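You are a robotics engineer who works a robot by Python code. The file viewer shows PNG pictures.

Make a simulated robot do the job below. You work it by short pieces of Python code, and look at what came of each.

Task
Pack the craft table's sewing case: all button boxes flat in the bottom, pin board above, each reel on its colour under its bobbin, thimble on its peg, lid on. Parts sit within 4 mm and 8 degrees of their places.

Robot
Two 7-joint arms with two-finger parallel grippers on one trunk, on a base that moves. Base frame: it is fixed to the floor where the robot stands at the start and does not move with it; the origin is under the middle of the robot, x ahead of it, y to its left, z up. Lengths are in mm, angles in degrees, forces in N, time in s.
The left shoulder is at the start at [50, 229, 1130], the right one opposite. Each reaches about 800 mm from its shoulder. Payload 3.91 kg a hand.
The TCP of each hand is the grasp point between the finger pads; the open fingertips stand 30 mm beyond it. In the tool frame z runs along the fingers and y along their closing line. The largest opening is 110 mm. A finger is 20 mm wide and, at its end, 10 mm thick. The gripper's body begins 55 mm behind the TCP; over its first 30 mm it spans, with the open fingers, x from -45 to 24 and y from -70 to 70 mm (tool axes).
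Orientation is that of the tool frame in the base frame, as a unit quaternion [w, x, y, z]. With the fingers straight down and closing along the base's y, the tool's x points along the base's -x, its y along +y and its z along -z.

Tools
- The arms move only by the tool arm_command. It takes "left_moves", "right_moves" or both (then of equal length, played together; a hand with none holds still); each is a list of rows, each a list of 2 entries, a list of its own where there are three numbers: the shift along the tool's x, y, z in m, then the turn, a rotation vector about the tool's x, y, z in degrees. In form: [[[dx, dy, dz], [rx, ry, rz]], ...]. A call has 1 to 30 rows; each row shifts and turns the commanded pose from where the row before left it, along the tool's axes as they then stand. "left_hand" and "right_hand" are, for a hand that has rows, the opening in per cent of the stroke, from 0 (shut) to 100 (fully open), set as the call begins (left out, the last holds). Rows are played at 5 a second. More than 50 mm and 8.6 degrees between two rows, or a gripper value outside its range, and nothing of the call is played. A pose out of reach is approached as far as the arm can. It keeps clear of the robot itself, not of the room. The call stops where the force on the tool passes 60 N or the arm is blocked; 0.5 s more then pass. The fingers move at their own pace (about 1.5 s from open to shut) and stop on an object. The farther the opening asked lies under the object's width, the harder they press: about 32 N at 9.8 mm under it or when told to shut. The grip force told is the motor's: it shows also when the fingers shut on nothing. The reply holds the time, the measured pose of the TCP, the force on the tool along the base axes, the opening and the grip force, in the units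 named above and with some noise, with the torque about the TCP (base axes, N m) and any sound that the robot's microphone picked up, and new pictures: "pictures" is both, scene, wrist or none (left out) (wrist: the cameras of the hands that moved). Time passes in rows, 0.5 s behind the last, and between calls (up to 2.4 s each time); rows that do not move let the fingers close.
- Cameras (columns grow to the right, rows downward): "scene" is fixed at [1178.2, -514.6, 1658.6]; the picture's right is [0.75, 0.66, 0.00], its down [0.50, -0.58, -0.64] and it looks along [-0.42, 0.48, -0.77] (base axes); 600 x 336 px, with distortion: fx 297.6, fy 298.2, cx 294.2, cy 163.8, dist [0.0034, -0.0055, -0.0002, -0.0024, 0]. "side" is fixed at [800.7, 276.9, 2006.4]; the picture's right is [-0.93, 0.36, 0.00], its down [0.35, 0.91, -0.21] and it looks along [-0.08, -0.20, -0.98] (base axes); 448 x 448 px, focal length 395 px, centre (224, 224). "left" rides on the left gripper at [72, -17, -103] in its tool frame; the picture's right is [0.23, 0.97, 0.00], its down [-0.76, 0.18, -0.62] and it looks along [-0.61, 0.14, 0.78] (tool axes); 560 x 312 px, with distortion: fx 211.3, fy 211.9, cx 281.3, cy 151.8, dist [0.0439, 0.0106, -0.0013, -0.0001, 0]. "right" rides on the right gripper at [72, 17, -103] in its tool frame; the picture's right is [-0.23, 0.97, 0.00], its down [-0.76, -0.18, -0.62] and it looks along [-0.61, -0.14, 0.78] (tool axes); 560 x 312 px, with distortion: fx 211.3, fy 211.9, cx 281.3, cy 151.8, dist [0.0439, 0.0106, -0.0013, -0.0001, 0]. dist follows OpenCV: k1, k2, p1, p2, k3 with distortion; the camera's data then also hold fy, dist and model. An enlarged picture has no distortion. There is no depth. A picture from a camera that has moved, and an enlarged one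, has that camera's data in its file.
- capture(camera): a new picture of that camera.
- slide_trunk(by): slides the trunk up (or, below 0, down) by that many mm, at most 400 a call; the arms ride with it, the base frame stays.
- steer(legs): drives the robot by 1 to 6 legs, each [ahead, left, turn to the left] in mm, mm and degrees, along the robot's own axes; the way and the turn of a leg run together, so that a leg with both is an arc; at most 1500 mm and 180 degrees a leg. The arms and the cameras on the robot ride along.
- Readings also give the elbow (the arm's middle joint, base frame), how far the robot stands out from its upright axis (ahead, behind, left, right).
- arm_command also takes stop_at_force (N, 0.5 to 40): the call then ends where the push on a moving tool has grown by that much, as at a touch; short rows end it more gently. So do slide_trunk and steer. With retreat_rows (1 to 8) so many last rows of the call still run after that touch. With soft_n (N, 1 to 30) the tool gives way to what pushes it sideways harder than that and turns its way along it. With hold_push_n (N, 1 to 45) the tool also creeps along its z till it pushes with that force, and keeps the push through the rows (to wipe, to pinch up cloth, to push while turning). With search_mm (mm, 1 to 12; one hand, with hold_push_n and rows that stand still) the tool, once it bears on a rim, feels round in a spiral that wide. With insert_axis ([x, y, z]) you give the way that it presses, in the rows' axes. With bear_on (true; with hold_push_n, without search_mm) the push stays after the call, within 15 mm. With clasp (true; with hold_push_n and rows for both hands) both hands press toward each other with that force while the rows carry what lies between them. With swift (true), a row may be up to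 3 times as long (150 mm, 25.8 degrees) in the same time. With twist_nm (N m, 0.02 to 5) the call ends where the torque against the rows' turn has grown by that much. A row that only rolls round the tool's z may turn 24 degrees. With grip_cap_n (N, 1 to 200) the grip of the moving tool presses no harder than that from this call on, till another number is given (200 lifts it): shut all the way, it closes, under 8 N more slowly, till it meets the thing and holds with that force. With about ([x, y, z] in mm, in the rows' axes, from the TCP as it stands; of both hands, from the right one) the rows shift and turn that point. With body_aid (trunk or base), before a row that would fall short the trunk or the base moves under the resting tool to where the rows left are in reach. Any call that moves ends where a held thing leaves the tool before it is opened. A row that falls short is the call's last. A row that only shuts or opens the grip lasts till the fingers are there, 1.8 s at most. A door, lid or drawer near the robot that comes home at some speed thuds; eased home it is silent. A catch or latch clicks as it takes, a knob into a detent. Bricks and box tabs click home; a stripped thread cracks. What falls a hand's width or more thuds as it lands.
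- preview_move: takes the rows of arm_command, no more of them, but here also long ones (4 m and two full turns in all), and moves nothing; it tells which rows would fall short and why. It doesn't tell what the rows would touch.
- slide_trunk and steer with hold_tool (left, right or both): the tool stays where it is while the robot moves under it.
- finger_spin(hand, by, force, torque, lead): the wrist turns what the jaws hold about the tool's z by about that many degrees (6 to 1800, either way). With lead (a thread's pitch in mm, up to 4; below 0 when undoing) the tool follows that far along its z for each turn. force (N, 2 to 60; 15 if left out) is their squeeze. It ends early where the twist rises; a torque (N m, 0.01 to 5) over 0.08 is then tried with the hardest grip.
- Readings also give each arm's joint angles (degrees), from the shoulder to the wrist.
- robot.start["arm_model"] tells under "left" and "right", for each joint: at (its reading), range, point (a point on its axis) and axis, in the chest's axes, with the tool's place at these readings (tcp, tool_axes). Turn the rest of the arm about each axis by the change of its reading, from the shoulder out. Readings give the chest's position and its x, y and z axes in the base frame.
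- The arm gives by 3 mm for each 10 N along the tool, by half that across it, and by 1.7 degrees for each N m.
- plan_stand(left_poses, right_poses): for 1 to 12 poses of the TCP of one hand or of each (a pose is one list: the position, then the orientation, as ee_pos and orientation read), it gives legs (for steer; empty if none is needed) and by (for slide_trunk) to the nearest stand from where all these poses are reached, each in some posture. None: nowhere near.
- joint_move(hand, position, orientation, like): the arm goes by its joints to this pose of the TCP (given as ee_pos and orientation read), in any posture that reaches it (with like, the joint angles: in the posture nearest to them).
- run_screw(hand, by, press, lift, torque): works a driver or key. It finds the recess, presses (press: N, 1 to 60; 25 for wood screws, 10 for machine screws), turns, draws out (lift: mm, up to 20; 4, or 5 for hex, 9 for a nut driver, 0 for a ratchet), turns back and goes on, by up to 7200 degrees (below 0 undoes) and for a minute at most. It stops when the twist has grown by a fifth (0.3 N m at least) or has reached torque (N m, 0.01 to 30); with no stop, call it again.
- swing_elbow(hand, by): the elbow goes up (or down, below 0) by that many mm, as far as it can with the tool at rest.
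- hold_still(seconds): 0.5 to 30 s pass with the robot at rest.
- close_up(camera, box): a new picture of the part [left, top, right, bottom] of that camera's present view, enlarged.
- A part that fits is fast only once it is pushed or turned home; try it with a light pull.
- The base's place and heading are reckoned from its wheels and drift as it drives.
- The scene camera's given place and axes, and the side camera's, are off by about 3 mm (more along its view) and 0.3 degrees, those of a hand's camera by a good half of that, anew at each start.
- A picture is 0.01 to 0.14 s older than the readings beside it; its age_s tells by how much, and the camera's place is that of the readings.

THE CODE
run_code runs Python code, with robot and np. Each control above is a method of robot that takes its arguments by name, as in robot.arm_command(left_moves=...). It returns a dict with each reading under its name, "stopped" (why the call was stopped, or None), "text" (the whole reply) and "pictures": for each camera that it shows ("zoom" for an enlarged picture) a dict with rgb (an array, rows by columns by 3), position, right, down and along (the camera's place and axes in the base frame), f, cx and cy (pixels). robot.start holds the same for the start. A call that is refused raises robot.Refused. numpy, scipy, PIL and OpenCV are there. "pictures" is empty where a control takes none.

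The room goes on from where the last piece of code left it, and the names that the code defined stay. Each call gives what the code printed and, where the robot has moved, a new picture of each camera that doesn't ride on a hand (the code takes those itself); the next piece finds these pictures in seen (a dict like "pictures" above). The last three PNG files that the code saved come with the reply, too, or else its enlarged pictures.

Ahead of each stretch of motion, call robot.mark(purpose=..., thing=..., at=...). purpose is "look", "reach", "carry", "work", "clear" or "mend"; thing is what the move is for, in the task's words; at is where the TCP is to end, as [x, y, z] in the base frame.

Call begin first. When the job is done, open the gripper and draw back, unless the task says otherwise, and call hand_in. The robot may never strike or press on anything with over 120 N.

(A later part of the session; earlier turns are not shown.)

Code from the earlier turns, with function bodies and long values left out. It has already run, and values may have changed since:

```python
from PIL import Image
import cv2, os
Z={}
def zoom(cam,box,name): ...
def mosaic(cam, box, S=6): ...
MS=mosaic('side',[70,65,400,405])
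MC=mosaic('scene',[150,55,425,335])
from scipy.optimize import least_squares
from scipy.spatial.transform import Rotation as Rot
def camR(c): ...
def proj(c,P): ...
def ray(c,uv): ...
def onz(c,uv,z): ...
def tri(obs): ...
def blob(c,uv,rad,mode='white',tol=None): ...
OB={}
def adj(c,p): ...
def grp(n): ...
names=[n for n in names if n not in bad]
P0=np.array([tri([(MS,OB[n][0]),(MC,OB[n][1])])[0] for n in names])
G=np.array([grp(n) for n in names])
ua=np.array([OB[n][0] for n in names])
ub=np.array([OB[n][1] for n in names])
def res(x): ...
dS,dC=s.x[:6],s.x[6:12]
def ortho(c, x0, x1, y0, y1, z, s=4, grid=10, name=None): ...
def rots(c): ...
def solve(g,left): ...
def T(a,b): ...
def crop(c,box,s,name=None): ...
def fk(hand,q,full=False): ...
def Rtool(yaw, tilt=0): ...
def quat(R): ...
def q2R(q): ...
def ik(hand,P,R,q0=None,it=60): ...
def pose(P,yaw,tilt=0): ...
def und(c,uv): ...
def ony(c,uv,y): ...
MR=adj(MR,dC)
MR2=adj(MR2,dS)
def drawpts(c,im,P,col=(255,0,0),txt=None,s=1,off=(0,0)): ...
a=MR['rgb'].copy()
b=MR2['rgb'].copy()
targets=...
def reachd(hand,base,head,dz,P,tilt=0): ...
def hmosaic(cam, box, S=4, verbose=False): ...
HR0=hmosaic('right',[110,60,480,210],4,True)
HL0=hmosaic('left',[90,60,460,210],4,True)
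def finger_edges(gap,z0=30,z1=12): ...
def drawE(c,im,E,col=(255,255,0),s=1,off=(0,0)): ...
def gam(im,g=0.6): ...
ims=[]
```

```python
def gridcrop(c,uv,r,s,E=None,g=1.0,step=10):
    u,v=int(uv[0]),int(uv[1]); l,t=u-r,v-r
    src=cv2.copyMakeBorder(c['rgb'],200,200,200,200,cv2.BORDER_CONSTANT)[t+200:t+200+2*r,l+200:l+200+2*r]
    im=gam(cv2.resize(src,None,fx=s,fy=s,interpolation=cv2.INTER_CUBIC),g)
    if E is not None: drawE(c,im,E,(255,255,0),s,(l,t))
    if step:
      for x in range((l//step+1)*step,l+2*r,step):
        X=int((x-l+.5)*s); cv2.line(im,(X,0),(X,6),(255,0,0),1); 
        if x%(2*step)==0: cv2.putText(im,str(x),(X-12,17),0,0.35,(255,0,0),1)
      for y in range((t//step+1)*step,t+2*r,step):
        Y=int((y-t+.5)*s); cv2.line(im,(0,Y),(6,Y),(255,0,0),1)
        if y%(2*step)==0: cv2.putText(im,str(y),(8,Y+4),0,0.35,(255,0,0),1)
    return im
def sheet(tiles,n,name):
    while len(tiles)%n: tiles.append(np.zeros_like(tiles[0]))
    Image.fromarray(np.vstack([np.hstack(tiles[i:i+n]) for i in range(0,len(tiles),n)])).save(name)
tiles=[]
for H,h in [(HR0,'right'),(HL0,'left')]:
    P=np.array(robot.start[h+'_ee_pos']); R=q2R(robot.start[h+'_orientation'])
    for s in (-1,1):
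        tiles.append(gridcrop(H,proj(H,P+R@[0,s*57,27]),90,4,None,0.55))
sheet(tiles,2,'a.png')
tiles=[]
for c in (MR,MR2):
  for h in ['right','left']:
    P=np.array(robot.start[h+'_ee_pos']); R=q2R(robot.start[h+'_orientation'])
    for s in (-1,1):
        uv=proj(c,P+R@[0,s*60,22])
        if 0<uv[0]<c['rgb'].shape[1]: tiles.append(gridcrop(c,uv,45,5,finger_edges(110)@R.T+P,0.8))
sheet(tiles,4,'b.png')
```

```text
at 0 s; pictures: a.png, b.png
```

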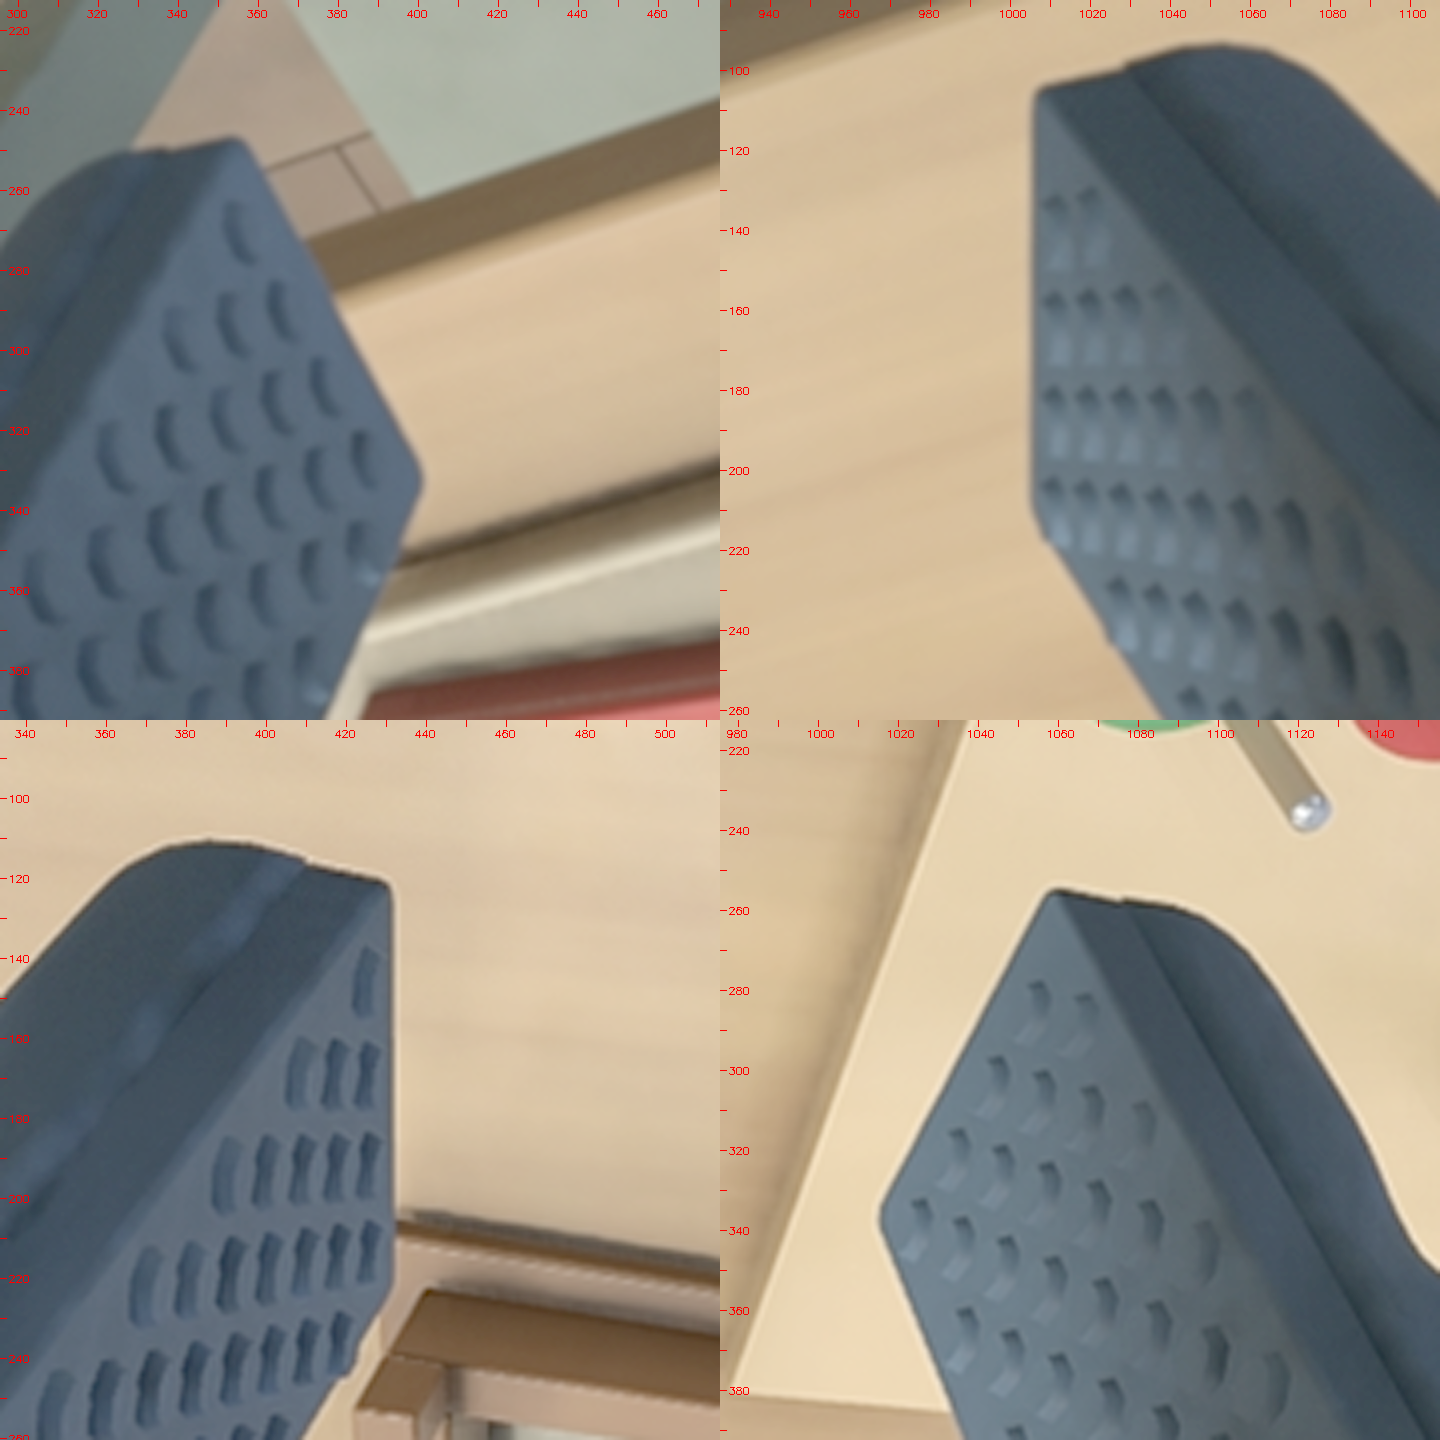

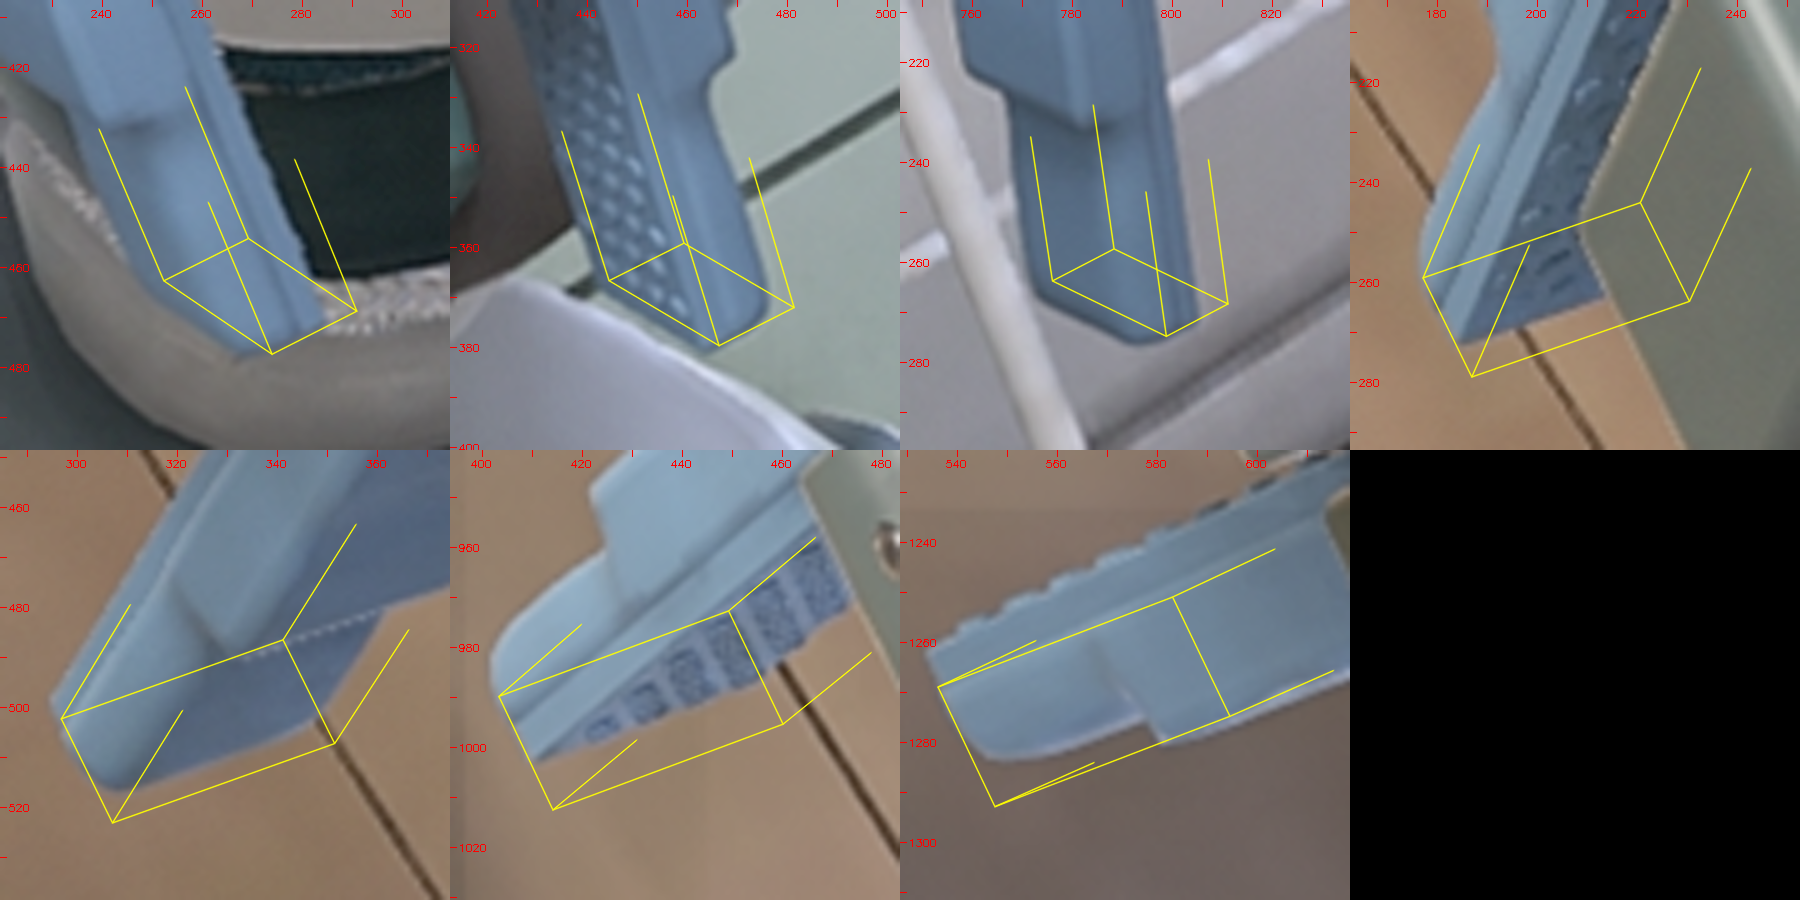

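```python
fc={'right':np.array([(355.5,246),(402,333),(1006,104.5),(1005,210)]),'left':np.array([(431.5,121),(432.5,222),(1058,254),(1014.5,337)])}
def tocam(H,P,R):
    d=dict(H); d['position']=(H['position']-P)@R; d['right'],d['down'],d['along']=camR(H)@R; return d
HT0={h:tocam(H,np.array(robot.start[h+'_ee_pos']),q2R(robot.start[h+'_orientation'])) for H,h in [(HR0,'right'),(HL0,'left')]}
def res(x):
    g,w=x[12],x[13]; F=np.array([(w,-g/2,30),(-w,-g/2,30),(w,g/2,30),(-w,g/2,30)]); o=[]
    for i,h in enumerate(['right','left']):
        p=x[6*i:6*i+6]; o+=[((proj(adj(HT0[h],p),F)-fc[h])/0.7).ravel(),p[:3]/1.8,p[3:]/0.2]
    return np.concatenate(o+[[(g-110)/1.0,(w-10)/0.5]])
s=least_squares(res,np.r_[np.zeros(12),110,10]); print(s.x, s.fun)
HE={}
for i,h in enumerate(['right','left']):
    c=adj(HT0[h],s.x[6*i:6*i+6]); HE[h]=(c['position'],camR(c)); print(h,c['position'])
# world with scale
pairs=[('red0','red1',34),('red2','red3',34),('red1','red2',68),('red0','red3',68),('green0','green1',34),('green2','green3',34),('green0','green3',68*2**.5),('teal0','teal1',68),('blue0','blue1',68),('black0','black2',34*2**.5),('black1','black3',34*2**.5),('orange0','orange1',34*2**.5)]
ix={n:i for i,n in enumerate(names)}
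def res(x):
    a=adj(MS,x[:6]); b=adj(MC,x[6:12]); z=x[12:16]; P=np.c_[x[16:].reshape(-1,2),z[G]]
    return np.r_[((proj(a,P)-ua)/0.15).ravel(),((proj(b,P)-ub)/0.15).ravel(),[(np.linalg.norm(P[ix[i]]-P[ix[j]])-d)/0.05 for i,j,d in pairs],x[0:3]/2.5,x[3:6]/0.2,x[6:9]/2.5,x[9:12]/0.2]
ua=np.array([OB[n][0] for n in names]); ub=np.array([OB[n][1] for n in names])
s=least_squares(res,np.r_[dS,dC,[820,838,812,803],P0[:,:2].ravel()]); print(s.x[:16],s.fun[-24:])
dS,dC=s.x[:6],s.x[6:12]; S=adj(MS,dS); C=adj(MC,dC)
PT={n:np.r_[p,s.x[12+g]] for n,p,g in zip(names,s.x[16:].reshape(-1,2),G)}
print(np.linalg.norm(PT['h1']-PT['h2']))
```

```text
[ -3.43   0.5    4.    -0.19  -0.03   0.05   2.87   1.75  -2.15  -0.06   0.04   0.05 110.92   9.59] [-0.04  0.64  0.3  -1.1  -0.53 -0.53  0.39  0.95 -1.9   0.28  2.22 -0.97 -0.17  0.26  0.53 -0.28 -0.69  0.25  0.21  0.4  -0.01 -0.38  1.59  0.97 -1.2  -0.32
  0.2   0.27  0.92 -0.81]
right [ 71.45  17.06 -99.91]
left [  75.67  -16.95 -103.85]
[ -0.4    0.91   1.4   -0.03   0.07   0.14   0.4   -0.91  -1.4    0.01   0.21  -0.14 821.24 839.69 813.27 804.69] [ 0.15  0.13 -0.16  0.02  0.11  0.01 -0.13  0.14 -0.56  0.32  0.22 -0.   -0.16  0.36  0.56 -0.14  0.34  0.7   0.16 -0.36 -0.56  0.06  1.06 -0.69]
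151.8900436994521
at 0 s; pictures: none, as the robot has not moved
```

```python
robot.mark(purpose='reach',thing='button boxes on the craft table',at=[620,-120,1250])
r=robot.slide_trunk(by=100); print(r['text'])
zoom('side',[310,110,410,250],'a'); zoom('scene',[130,40,260,200],'b')
```

```text
t: 1.8
left_ee_pos: [369.0, 190.4, 1242.1]
left_orientation: [-0.001, -0.001, 1.0, 0.0]
left_wrist_force: [0.3, 0.1, -0.7]
left_wrist_torque: [0.01, 0.0, 0.01]
left_finger_gap: 109.9
left_finger_force: 0.0
left_joint angles: [105.6, 46.1, -69.2, 110.3, 113.3, -115.2, 71.6]
left_elbow: [268.7, 438.7, 1298.8]
right_ee_pos: [326.8, -133.6, 1251.0]
right_orientation: [-0.001, 0.0, 1.0, 0.001]
right_wrist_force: [0.3, 0.1, -0.4]
right_wrist_torque: [0.0, 0.02, 0.01]
right_finger_gap: 110.3
right_finger_force: 0.1
right_joint angles: [104.7, 36.7, -63.4, 115.2, -61.8, 115.3, -92.1]
right_elbow: [297.1, -399.3, 1305.4]
trunk travel left (down, up): [-450.0, 53.0]
robot x, y, heading: [1.1, 0.1, 0.1]
stands out: [416.0, 295.0, 507.0, 469.0]
chest position: [0.8, -0.9, 1227.3]
chest axes: [[1.0, 0.0, -0.0002], [0.0, 1.0, 0.0], [0.0002, 0.0, 1.0]]
a (448, 448, 3) {'position': array([ 800.7,  276.9, 2006.4]), 'right': array([-0.93,  0.36,  0.  ]), 'down': array([ 0.35,  0.91, -0.21]), 'along': array([-0.08, -0.2 , -0.98]), 'f': 1262.6, 'cx': -211.2, 'cy': 364.8, 'age_s': 0.087}
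b (332, 600, 3) {'position': array([1178.2, -514.6, 1658.6]), 'right': array([0.75, 0.66, 0.  ]), 'down': array([ 0.5 , -0.58, -0.64]), 'along': array([-0.42,  0.48, -0.77]), 'f': 619.5, 'cx': 505.4, 'cy': 256.7, 'age_s': 0.072}
at 2 s; pictures: scene, side, a.png, b.png
```

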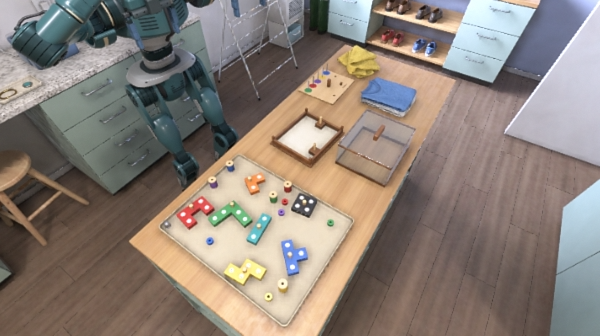

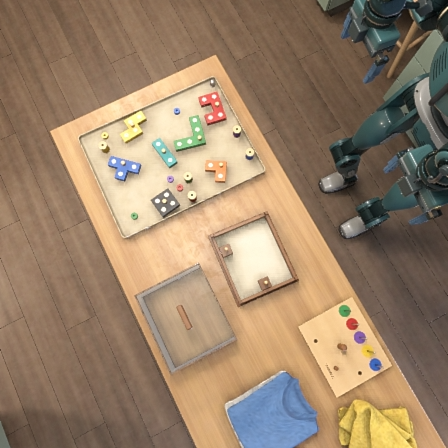

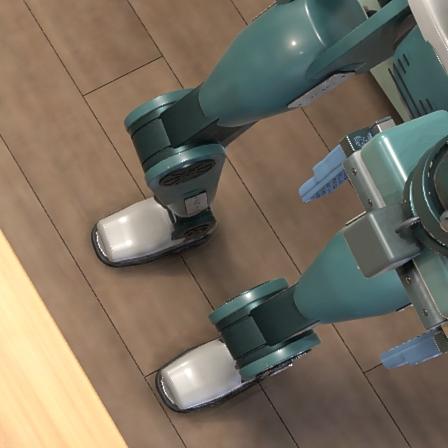

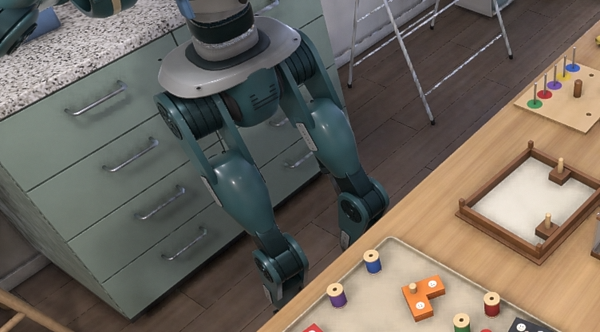

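```python
A=adj(Z['a'],dS); B=adj(Z['b'],dC)
print('kneeR',tri([(A,(172,139)),(B,(281,258))]),'kneeL',tri([(A,(262,330)),(B,(363,202))]))
HR1=hmosaic('right',[150,0,500,130],3); HL1=hmosaic('left',[60,0,480,130],3)
ims=[]
for H in (HR1,HL1):
    im=gam(H['rgb'],0.8)
    for z,col in [(798,(255,0,0)),(440,(255,255,0)),(100,(0,255,255))]:
        for off in ([0] if z>700 else [0,20,40]):
            drawE(H,im,[[(456+off+0.1227*y0,-y0,z),(456+off+0.1227*(y0+100),-y0-100,z)] for y0 in range(-600,500,100)],col)
    ims.append(cv2.copyMakeBorder(im,0,0,0,1300-im.shape[1],cv2.BORDER_CONSTANT))
Image.fromarray(np.vstack(ims)).save('a.png')
```

```text
kneeR (array([ 112.92, -136.67,  478.77]), array([0.27, 0.27])) kneeL (array([106.07, 132.78, 465.29]), array([1.06, 1.06]))
at 2 s; pictures: a.png
```

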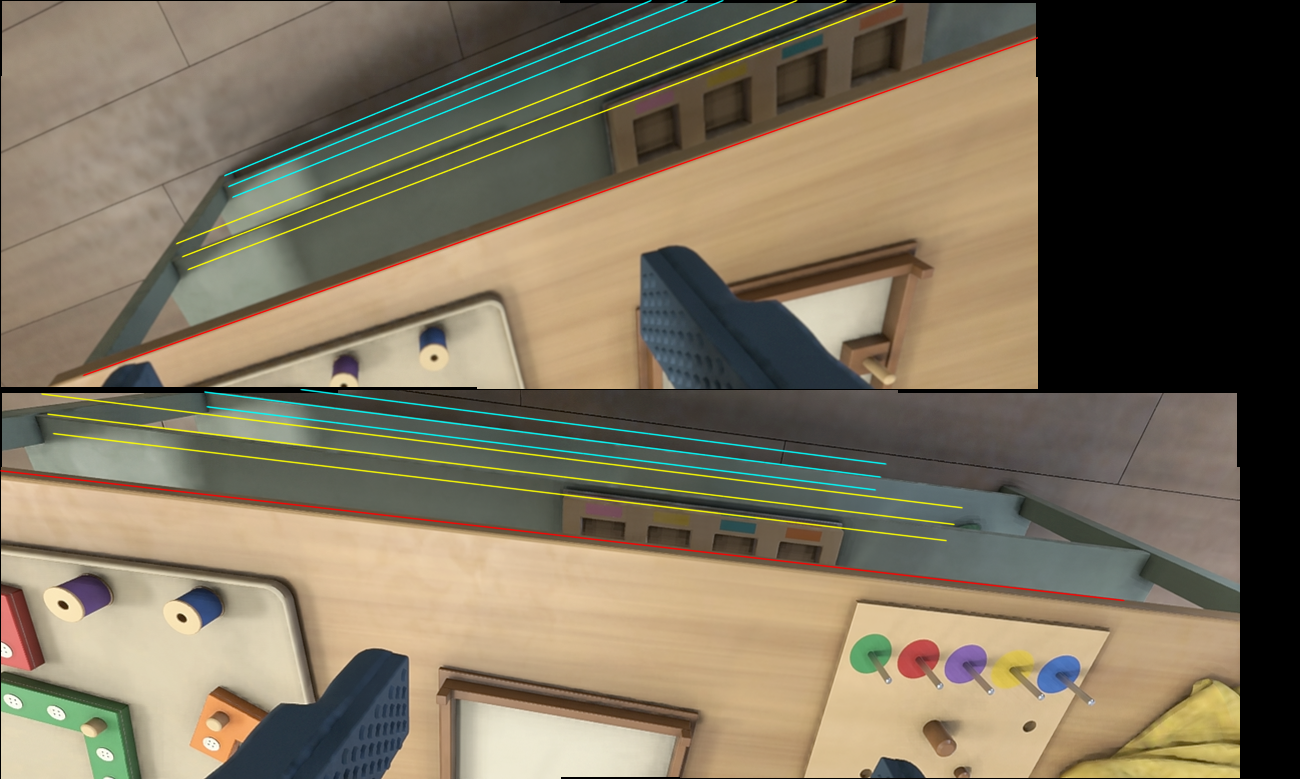

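```python
MRa=adj(MR,np.zeros(6)); 
print('knee0',tri([(MR2,(192,835)),(MR,(483,1036))]))
K1=adj(mosaic('side',[330,130,404,204]),dS); K2=adj(mosaic('scene',[150,130,250,186]),dC)
def circle(c,r,ax=2,n=24):
    t=np.linspace(0,2*np.pi,n+1); p=np.zeros((n+1,3)); i,j=[k for k in range(3) if k!=ax]; p[:,i]=r*np.cos(t); p[:,j]=r*np.sin(t); p+=c
    return np.stack([p[:-1],p[1:]],1)
E=np.concatenate([circle((110,y,472),58,1) for y in (-178,-92,92,178)])
E0=np.concatenate([circle((160,y,440),58,1) for y in (-178,-92,92,178)])
sheet([gridcrop(K1,proj(K1,(110,-135,472)),140,2,E,0.7,50),gridcrop(K2,proj(K2,(110,-135,472)),140,2,E,0.7,50),gridcrop(MR2,proj(MR2,(160,-135,440)),140,2,E0,0.7,50),gridcrop(MR,proj(MR,(160,-135,440)),140,2,E0,0.7,50)],2,'a.png')
```

```text
knee0 (array([ 153.2 , -143.81,  450.64]), array([5.71, 5.71]))
4 tiles (444, 444, 3)
4 tiles (336, 600, 3)
at 2 s; pictures: a.png
```

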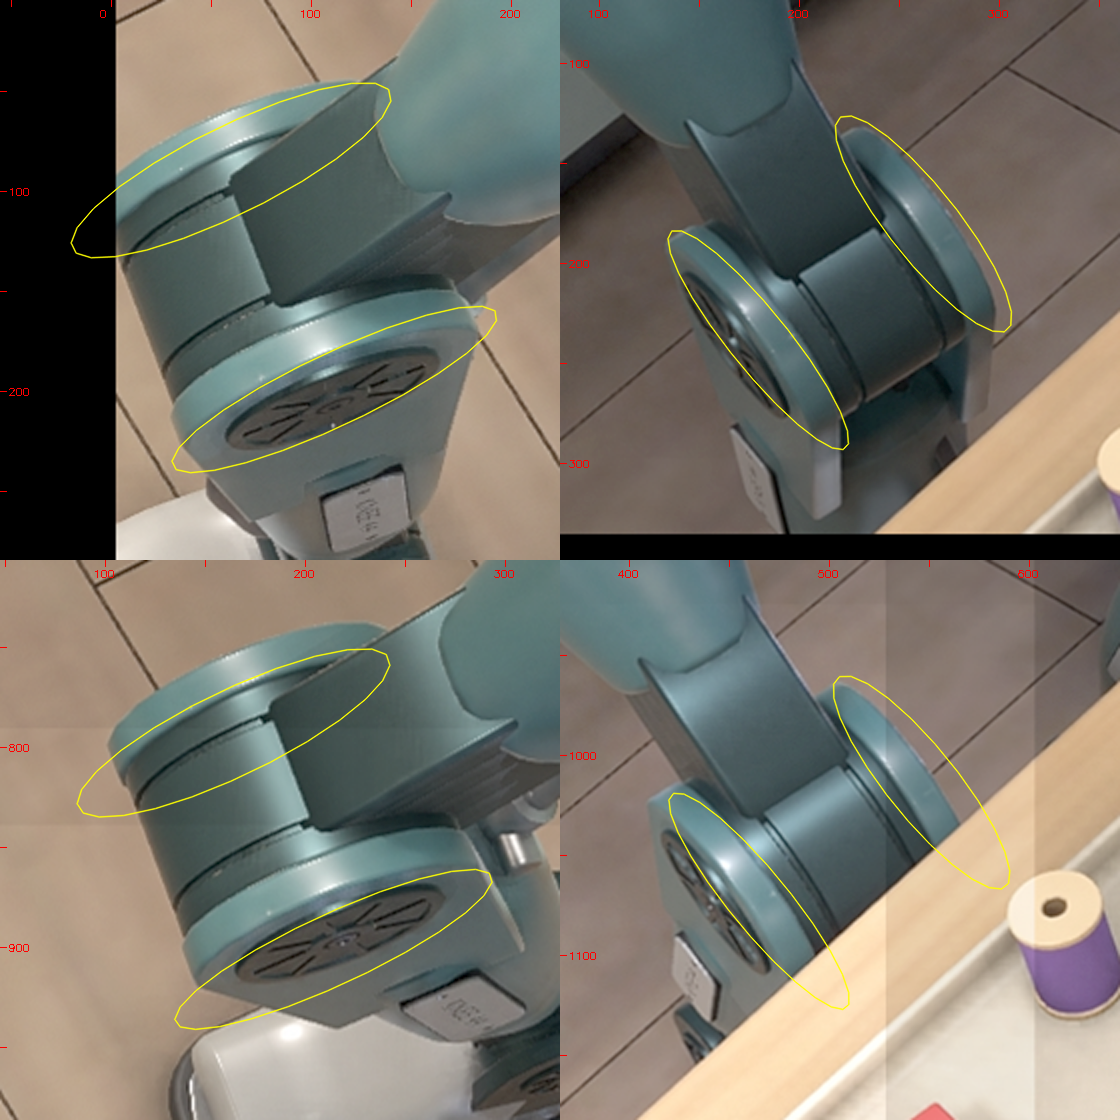

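```python
robot.mark(purpose='reach',thing='button boxes on the craft table',at=[624,-115,1251])
r=robot.steer(legs=[[282,-38,7]]); print(r['text']); last=r
```

```text
t: 7.7
left_ee_pos: [527.0, 200.9, 1243.8]
left_orientation: [0.0, -0.037, 0.999, 0.0]
left_wrist_force: [-0.6, 0.6, 0.0]
left_wrist_torque: [0.01, -0.01, 0.01]
left_finger_gap: 109.9
left_finger_force: 0.1
left_joint angles: [105.7, 46.0, -69.1, 110.2, 113.3, -115.3, 71.6]
left_elbow: [408.2, 438.6, 1298.0]
right_ee_pos: [507.6, -125.8, 1251.8]
right_orientation: [0.0, -0.037, 0.999, 0.002]
right_wrist_force: [0.0, -0.3, -0.4]
right_wrist_torque: [0.0, 0.01, -0.01]
right_finger_gap: 110.3
right_finger_force: 0.0
right_joint angles: [104.8, 36.7, -63.4, 115.2, -61.8, 115.3, -92.1]
right_elbow: [497.6, -393.4, 1305.1]
trunk travel left (down, up): [-449.0, 54.0]
robot x, y, heading: [172.9, -18.2, 4.3]
stands out: [415.0, 295.0, 507.0, 468.0]
chest position: [171.3, -15.1, 1229.4]
chest axes: [[0.9972, 0.0746, 0.0], [-0.0746, 0.9972, 0.0], [0.0, 0.0, 1.0]]
stops so far: 1
stopped in leg 1: the robot was blocked (the scanner: something stands in the base's way); the commanded pose is now the measured one
at 8 s; pictures: scene, side
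```

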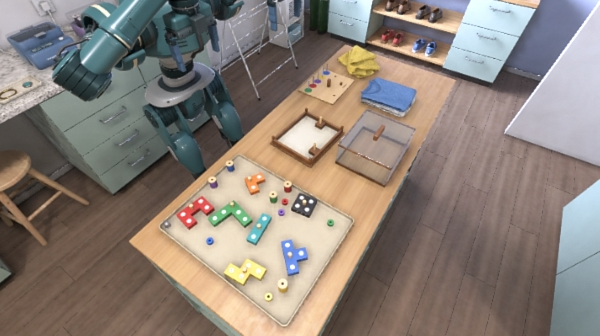

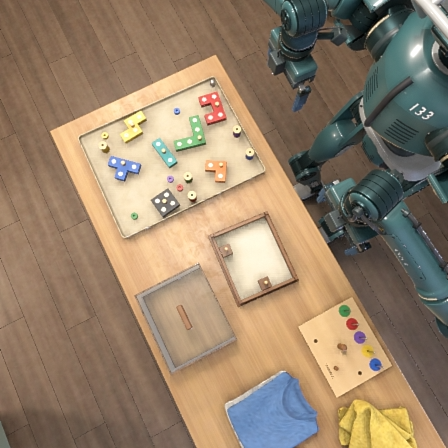

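```python
def Rz(a): return Rot.from_euler('z',a,degrees=True).as_matrix()
def uv2xy(u,v): return np.array([456,0,0])+Rz(7)@np.array([u,v,0])
def rows_from(P,R,poses):
    rows=[]
    for p,r in poses:
        p=np.asarray(p,float)
        rows.append([[float(x) for x in R.T@(p-P)/1000],[float(x) for x in np.degrees(Rot.from_matrix(R.T@r).as_rotvec())]]); P,R=p,r
    return rows
def cur(hand,r=None):
    r=r or last; return np.array(r[hand+'_ee_pos']),q2R(r[hand+'_orientation'])
def vprev(hand,stand,path):
    # stand: (v, heading relative to table, chest z); path: (P,yaw,tilt) in the world
    b=uv2xy(-286,stand[0]); b[2]=stand[2]; Rb=Rz(7+stand[1])
    c=np.array(last['chest position']); Rc=Rz(last['robot x, y, heading'][2])
    poses=[(c+Rc@Rb.T@(np.array(p,float)-b),Rc@Rb.T@Rtool(y,t)) for p,y,t in path]
    return robot.preview_move(**{hand+'_moves':rows_from(*cur(hand),poses)})['text']
for st in [(-70,40,1150),(0,55,1150),(10,62,1150)]:
    print('STAND',st)
    for nm,path in {'red':[((640,-150,1000),20,0),((589,-344,950),0,0),((589,-344,852),0,0),((600,-340,900),0,0),((700,115,900),5,0),((700,115,852),5,0)],
      'thimble':[((640,-150,1000),20,0),((574,-430,950),-30,0),((574,-430,840),-40,0)],
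      'Breel':[((640,-150,1000),20,0),((552,-148,845),0,0)],
      'Ybob':[((700,-150,1000),20,0),((967,-378,900),-25,16),((967,-378,835),-25,16)],
      'board':[((640,100,1000),60,0),((520,494,950),80,0),((520,494,845),80,0)],
      'lid':[((700,100,1050),60,0),((905,257,1040),7,0),((905,257,930),7,0),((662,163,1040),2,0),((662,163,935),2,0)]}.items():
        print(' ',nm,vprev('right',st,path))
```

```text
STAND (-70, 40, 1150)
  red every row is in reach
  thimble right hand would fall short: row 2, 3 (row 2: joint 2 at its end (1 is at the shoulder); short by 80.0 mm and 13.0 degrees; another posture of the arm reaches the last pose; with body_aid the robot looks for a place from which the rows are in reach)
  Breel right hand would fall short: row 2 (row 2: joint 4 at its end (1 is at the shoulder); short by 79.0 mm and 9.0 degrees; the last pose is in reach with the trunk moved by 50.0 mm; with body_aid the robot looks for a place from which the rows are in reach)
  Ybob every row is in reach
  board right hand would fall short: row 2, 3 (row 2: joint 7 at its end (1 is at the shoulder); short by 140.0 mm and 6.0 degrees; no clear posture reaches the last pose from here; it does with the base 141.0 mm ahead and 141.0 to the left; with body_aid the robot looks for a place from which the rows are in reach)
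  lid right hand would fall short: row 2, 3, 4 (row 2: the arm is stretched; short by 104.0 mm and 21.0 degrees; another posture of the arm reaches the last pose; with body_aid the robot looks for a place from which the rows are in reach)
STAND (0, 55, 1150)
  red right hand would fall short: row 1, 2, 3, 4, 5 (row 1: joint 4 at its end (1 is at the shoulder); short by 223.0 mm and 22.0 degrees; another posture of the arm reaches the last pose; with body_aid the robot looks for a place from which the rows are in reach)
  thimble right hand would fall short: row 1, 2, 3 (row 1: joint 4 at its end (1 is at the shoulder); short by 223.0 mm and 22.0 degrees; another posture of the arm reaches the last pose; with body_aid the robot looks for a place from which the rows are in reach)
  Breel right hand would fall short: row 1, 2 (row 1: joint 4 at its end (1 is at the shoulder); short by 223.0 mm and 22.0 degrees; the last pose is in reach with the trunk moved by 50.0 mm; with body_aid the robot looks for a place from which the rows are in reach)
  Ybob every row is in reach
  board right hand would fall short: row 3 (row 3: joint 7 at its end (1 is at the shoulder); short by 35.0 mm and 0.0 degrees; the last pose is in reach with the trunk moved by -50.0 mm; with body_aid the robot looks for a place from which the rows are in reach)
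  lid right hand would fall short: row 2, 3 (row 2: the arm is stretched; short by 11.0 mm and 2.0 degrees; another posture of the arm reaches the last pose; with body_aid the robot looks for a place from which the rows are in reach)
STAND (10, 62, 1150)
  red right hand would fall short: row 1, 2, 3, 4, 5 (row 1: joint 4 at its end (1 is at the shoulder); short by 292.0 mm and 30.0 degrees; another posture of the arm reaches the last pose; with body_aid the robot looks for a place from which the rows are in reach)
  thimble right hand would fall short: row 1, 2, 3 (row 1: joint 4 at its end (1 is at the shoulder); short by 292.0 mm and 30.0 degrees; another posture of the arm reaches the last pose; with body_aid the robot looks for a place from which the rows are in reach)
  Breel right hand would fall short: row 1, 2 (row 1: joint 4 at its end (1 is at the shoulder); short by 292.0 mm and 30.0 degrees; the last pose is in reach with the trunk moved by 50.0 mm; with body_aid the robot looks for a place from which the rows are in reach)
  Ybob right hand would fall short: row 1 (row 1: joint 4, 6 at its end (1 is at the shoulder); short by 277.0 mm and 26.0 degrees; another posture of the arm reaches the last pose; with body_aid the robot looks for a place from which the rows are in reach)
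  board every row is in reach
  lid every row is in reach
at 8 s; pictures: scene, side
```

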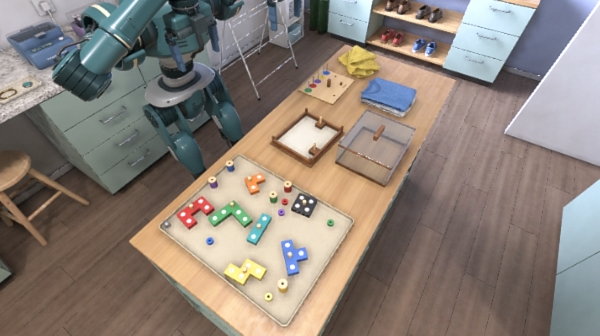

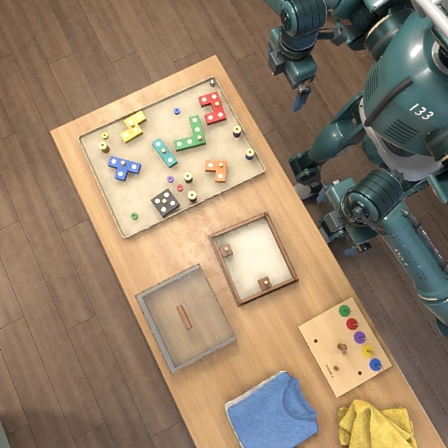

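```python
tests={'red':[((680,-200,1000),20,0),((600,-335,900),0,0),((589,-344,852),0,0),((595,-340,885),0,0),((720,-150,900),0,0),((700,115,900),5,0),((700,115,852),5,0)],
      'thimble':[((680,-100,1000),20,0),((700,-300,920),-10,0),((580,-425,880),-30,0),((574,-430,840),-30,0)],
      'Preel':[((700,-100,1000),20,0),((600,-220,900),10,0),((562,-235,880),0,0),((562,-235,845),0,0)],
      'Breel':[((700,-100,1000),20,0),((600,-120,900),20,0),((552,-148,880),20,0),((552,-148,845),20,0)],
      'Ybob':[((750,-100,1000),20,0),((967,-378,900),-15,16),((967,-378,835),-15,16)],
      'Gbob':[((750,-100,1000),20,0),((960,-89,900),15,16),((960,-89,835),15,16)],
      'blueT':[((750,-100,1000),20,0),((937,-258,900),0,0),((937,-258,850),0,0)],
      'greenV':[((700,-100,1000),0,0),((682,-254,900),-60,0),((682,-254,850),-60,0),((700,-50,900),30,0),((730,183,900),128,0),((730,183,850),128,0)],
      'orangeP':[((700,0,1000),50,0),((695,215,900),90,0),((695,215,850),90,0)]}
for st in [(-85,35,1229),(-110,33,1229)]:
    print('STAND',st)
    for nm,path in tests.items(): print(' ',nm,vprev('right',st,path)[:170])
    print('  boardL',vprev('left',st,[((450,380,1050),50,10),((520,494,900),42,16),((520,494,845),42,16),((520,494,910),42,16),((674,161,910),37,16),((674,161,880),37,16)])[:170])
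```

```text
STAND (-85, 35, 1229)
  red every row is in reach
  thimble every row is in reach
  Preel every row is in reach
  Breel every row is in reach
  Ybob every row is in reach
  Gbob every row is in reach
  blueT every row is in reach
  greenV right hand would fall short: row 5, 6 (row 5: joint 7 at its end (1 is at the shoulder); short by 116.0 mm and 49.0 degrees; another posture of the arm reaches the last p
  orangeP right hand would fall short: row 2, 3 (row 2: joint 7 at its end (1 is at the shoulder); short by 65.0 mm and 11.0 degrees; another posture of the arm reaches the last po
  boardL every row is in reach
STAND (-110, 33, 1229)
  red every row is in reach
  thimble every row is in reach
  Preel every row is in reach
  Breel every row is in reach
  Ybob every row is in reach
  Gbob every row is in reach
  blueT every row is in reach
  greenV right hand would fall short: row 5, 6 (row 5: joint 7 at its end (1 is at the shoulder); short by 119.0 mm and 50.0 degrees; the last pose is in reach with the trunk move
  orangeP right hand would fall short: row 2, 3 (row 2: joint 7 at its end (1 is at the shoulder); short by 79.0 mm and 14.0 degrees; the last pose is in reach with the trunk moved
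  boardL every row is in reach
at 8 s; pictures: scene, side
```

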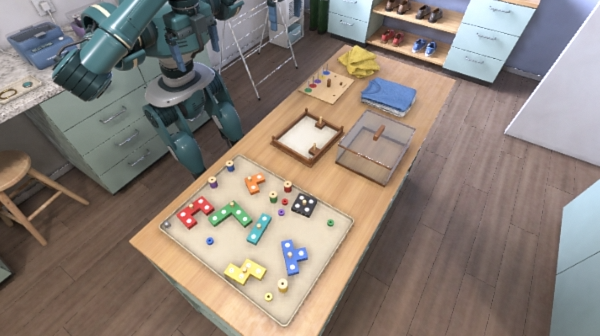

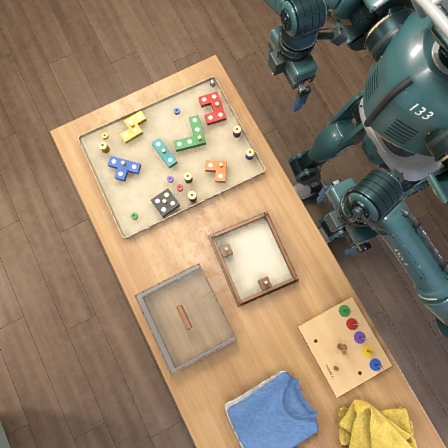

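```python
robot.mark(purpose='reach',thing='button boxes on the craft table',at=[518,-18,1251])
r=robot.steer(legs=[[-34,-110,36.7]]); print(r['text']); last=r
```

```text
t: 10.0
left_ee_pos: [335.9, 258.2, 1243.6]
left_orientation: [-0.001, -0.352, 0.936, 0.0]
left_wrist_force: [1.0, 0.4, -0.5]
left_wrist_torque: [0.02, 0.03, 0.01]
left_finger_gap: 109.9
left_finger_force: 0.1
left_joint angles: [105.7, 46.0, -69.1, 110.2, 113.3, -115.3, 71.6]
left_elbow: [92.9, 378.3, 1297.9]
right_ee_pos: [516.4, -15.2, 1251.4]
right_orientation: [-0.001, -0.352, 0.936, 0.0]
right_wrist_force: [-0.3, -0.2, -0.3]
right_wrist_torque: [-0.02, 0.0, -0.01]
right_finger_gap: 110.3
right_finger_force: 0.0
right_joint angles: [104.8, 36.7, -63.4, 115.2, -61.8, 115.3, -92.1]
right_elbow: [669.8, -233.8, 1303.9]
trunk travel left (down, up): [-449.0, 54.0]
robot x, y, heading: [179.6, -125.6, 41.3]
stands out: [415.0, 295.0, 507.0, 468.0]
chest position: [182.5, -129.8, 1229.8]
chest axes: [[0.7522, 0.6589, 0.0002], [-0.6589, 0.7522, -0.0001], [-0.0002, -0.0001, 1.0]]
stops so far: 1
at 10 s; pictures: scene, side
```

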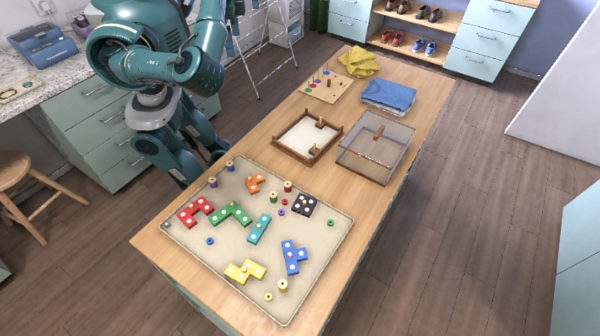

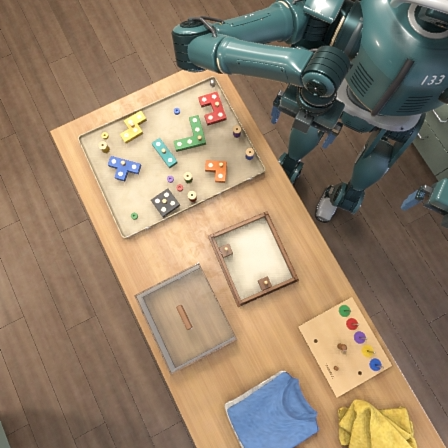

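```python
def rect(x0,x1,y0,y1,z):
    c=[(x0,y0,z),(x1,y0,z),(x1,y1,z),(x0,y1,z)]; return [(c[i],c[(i+1)%4]) for i in range(4)]
def vert(x0,x1,y0,y1,z0,z1): return [((x,y,z0),(x,y,z1)) for x in (x0,x1) for y in (y0,y1)]
def obox(R,t,x0,x1,y0,y1,z0,z1): return (R,np.asarray(t,float),np.array([x0,y0,z0],float),np.array([x1,y1,z1],float))
def visible(c,P,occ):
    ok=np.ones(len(P),bool)
    for R,t,lo,hi in occ:
        o=(c['position']-t)@R; p=(P-t)@R; d=p-o; d=np.where(np.abs(d)<1e-9,1e-9,d)
        a=(lo+0.15-o)/d; b=(hi-0.15-o)/d
        tn=np.minimum(a,b).max(1); tf=np.maximum(a,b).min(1)
        ok&=~((tn<tf)&(tn<1)&(tf>0))
    return ok
def edge_obs(c,E,occ,rng,sp=2.0,minG=4):
    E=np.asarray(E,float); L=np.linalg.norm(E[:,1]-E[:,0],axis=1); idx=[];tt=[]
    for i,l in enumerate(L):
        n=max(1,int(l/sp)); t=(np.arange(n)+.5)/n
        if l>6: t=t[(t*l>1.2)&((1-t)*l>1.2)]
        idx+=[i]*len(t); tt+=list(t)
    idx=np.array(idx); tt=np.array(tt)[:,None]; P=E[idx,0]*(1-tt)+E[idx,1]*tt
    u=proj(c,P); d=proj(c,P+0.2*(E[idx,1]-E[idx,0])/L[idx,None])-u; d/=np.linalg.norm(d,axis=1,keepdims=True)+1e-9; nrm=np.c_[-d[:,1],d[:,0]]
    dist=(P-c['position'])@camR(c)[2]; k=c['f']/dist
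    H,W=c['rgb'].shape[:2]; K=int(np.ceil(rng*np.median(np.abs(k))))+2
    ok=visible(c,P,occ)&(dist>20)&(u[:,0]>K+4)&(u[:,0]<W-K-4)&(u[:,1]>K+4)&(u[:,1]<H-K-4)
    idx,tt,u,d,nrm,k=idx[ok],tt[ok],u[ok],d[ok],nrm[ok],k[ok]
    if len(idx)==0: return None
    if 'sm' not in c or c['sm'].shape!=c['rgb'].shape: c['sm']=cv2.GaussianBlur(c['rgb'].astype(np.float32),(0,0),0.7)
    s=np.arange(-K,K+.01,0.5); prof=0
    for a in (-1.2,0,1.2):
        q=(u[:,None]+a*d[:,None]+s[None,:,None]*nrm[:,None]).astype(np.float32)
        prof=prof+cv2.remap(c['sm'],q[...,0],q[...,1],cv2.INTER_CUBIC)/3
    g=np.linalg.norm(prof[:,2:]-prof[:,:-2],axis=2); s=s[1:-1]
    pk=np.zeros_like(g); pk[:,1:-1]=np.where((g[:,1:-1]>=g[:,2:])&(g[:,1:-1]>=g[:,:-2]),g[:,1:-1],0)
    j=(pk*np.exp(-0.5*(s[None]/(0.7*K))**2)).argmax(1).clip(1,len(s)-2); r=np.arange(len(j))
    a,b,cc=g[r,j-1],g[r,j],g[r,j+1]; off=s[j]+0.5*np.clip(0.5*(a-cc)/np.minimum(a-2*b+cc,-1e-6),-1,1)
    ok=pk[r,j]>minG
    return dict(idx=idx[ok],t=tt[ok],u=(u+off[:,None]*nrm)[ok],n=nrm[ok],k=k[ok],w=np.minimum(1,b[ok]/25))
def edge_res(c,E,o):
    E=np.asarray(E,float); P=E[o['idx'],0]*(1-o['t'])+E[o['idx'],1]*o['t']
    return ((proj(c,P)-o['u'])*o['n']).sum(1)/o['k']
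def efit(fn,x0,sig,rngs=(2.5,1.5,1.0,0.8),extra=None,sp=2.0,show=True):
    # fn(x) -> list of (camera, edges, occluders)
    x=np.array(x0,float); x0=x.copy(); sig=np.array(sig,float)
    for rng in rngs:
        obs=[edge_obs(c,E,occ,rng,sp) for c,E,occ in fn(x)]
        sc=max(0.15,rng/5)
        def res(y):
            o=[]
            for (c,E,_),ob in zip(fn(y),obs):
                if ob is not None and len(ob['idx']):
                    e=edge_res(c,E,ob)/sc; o.append(ob['w']*np.sign(e)*np.sqrt(np.log1p(e*e)+1e-12)*sc/0.4)
            if extra: o.append(extra(y))
            return np.concatenate(o+[(y-x0)/sig])
        s=least_squares(res,x,x_scale=sig,diff_step=None,max_nfev=25); x=s.x
    if show: print('edge fit: n, median |e| mm',[(len(ob['idx']),round(float(np.median(np.abs(edge_res(c,E,ob)))),2)) for (c,E,_),ob in zip(fn(x),obs) if ob is not None and len(ob['idx'])])
    efit.obs=obs; efit.sd=np.sqrt(np.diag(np.linalg.inv(s.jac.T@s.jac)))
    return x
def overlay(c,E,occ,s=2,pad=15,g=0.85,col=(0,255,255),box=None):
    E=np.asarray(E,float); P=np.concatenate([a+(b-a)*np.linspace(0,1,max(2,int(np.linalg.norm(b-a)/1.5)))[:,None] for a,b in E])
    P=P[visible(c,P,occ)]; u=proj(c,P); H,W=c['rgb'].shape[:2]
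    l,t=np.maximum(u.min(0)-pad,0).astype(int); r,b=np.minimum(u.max(0)+pad,[W,H]).astype(int)
    if box is not None: l,t,r,b=box
    im=gam(cv2.resize(c['rgb'][t:b,l:r],None,fx=s,fy=s,interpolation=cv2.INTER_CUBIC),g)
    for q in ((u-(l,t)+.5)*s-.5):
        if abs(q).max()<1e4: cv2.circle(im,(int(q[0]*16),int(q[1]*16)),10,col,-1,cv2.LINE_AA,4)
    return im
def pack(ims,name,horiz=True):
    if horiz: h=max(i.shape[0] for i in ims); o=np.hstack([cv2.copyMakeBorder(i,0,h-i.shape[0],0,4,cv2.BORDER_CONSTANT) for i in ims])
    else: w=max(i.shape[1] for i in ims); o=np.vstack([cv2.copyMakeBorder(i,0,4,0,w-i.shape[1],cv2.BORDER_CONSTANT) for i in ims])
    if name: Image.fromarray(o).save(name)
    return o
def cell(r,c): return np.array([68-34*r,85-34*c,0.])
def case_model(x):
    cx,cy,yaw,hx,hy,zf,zw,t,zp,hp,zc,bx,by,zb=x[:14]
    R=Rz(yaw); o=np.array([cx,cy,0.])
    E=rect(-hx,hx,-hy,hy,zf)+rect(-hx,hx,-hy,hy,zw)+rect(-hx-t,hx+t,-hy-t,hy+t,zw)+rect(-bx,bx,-by,by,zb)
    occ=[obox(R,o,hx,hx+t,-hy-t,hy+t,790,zw),obox(R,o,-hx-t,-hx,-hy-t,hy+t,790,zw),obox(R,o,-hx,hx,hy,hy+t,790,zw),obox(R,o,-hx,hx,-hy-t,-hy,790,zw)]
    for p in (cell(0,4),cell(2,0)):
        b=(p[0]-hp,p[0]+hp,p[1]-hp,p[1]+hp); E+=rect(*b,zp)+rect(*b,zf)+vert(*b,zf,zp); occ+=[obox(R,o,*b,790,zp),obox(R,o,p[0]-5,p[0]+5,p[1]-5,p[1]+5,zp,857)]
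    for sx in (-1,1):
        for sy in (-1,1):
            b=(*sorted([sx*hx,sx*(hx+t)]),*sorted([sy*hy,sy*(hy+t)])); E+=rect(*b,zc); occ.append(obox(R,o,*b,790,zc))
    return np.array(E,float)@R.T+o,occ
x0=[662,162.5,2.1,86,103,804,824,8,820,16.3,838.5,101,118,804]
XC=efit(lambda x:[(c,*case_model(x)) for c in (S,C)],x0,[2,2,1,2,2,3,3,1,3,1,3,2,2,3]); print(XC,efit.sd)
pack([overlay(c,*case_model(XC),s=2) for c in (S,C)],'a.png');
```

```text
edge fit: n, median |e| mm [(1687, 0.3), (1296, 0.08)]
[661.12 163.75   2.34  85.68 102.7  805.3  824.55   8.61 822.5   16.12 839.71 101.49 118.27 804.23] [0.02 0.02 0.01 0.03 0.03 0.07 0.04 0.04 0.1  0.04 0.16 0.03 0.04 0.07]
at 10 s; pictures: none, as the robot has not moved
```

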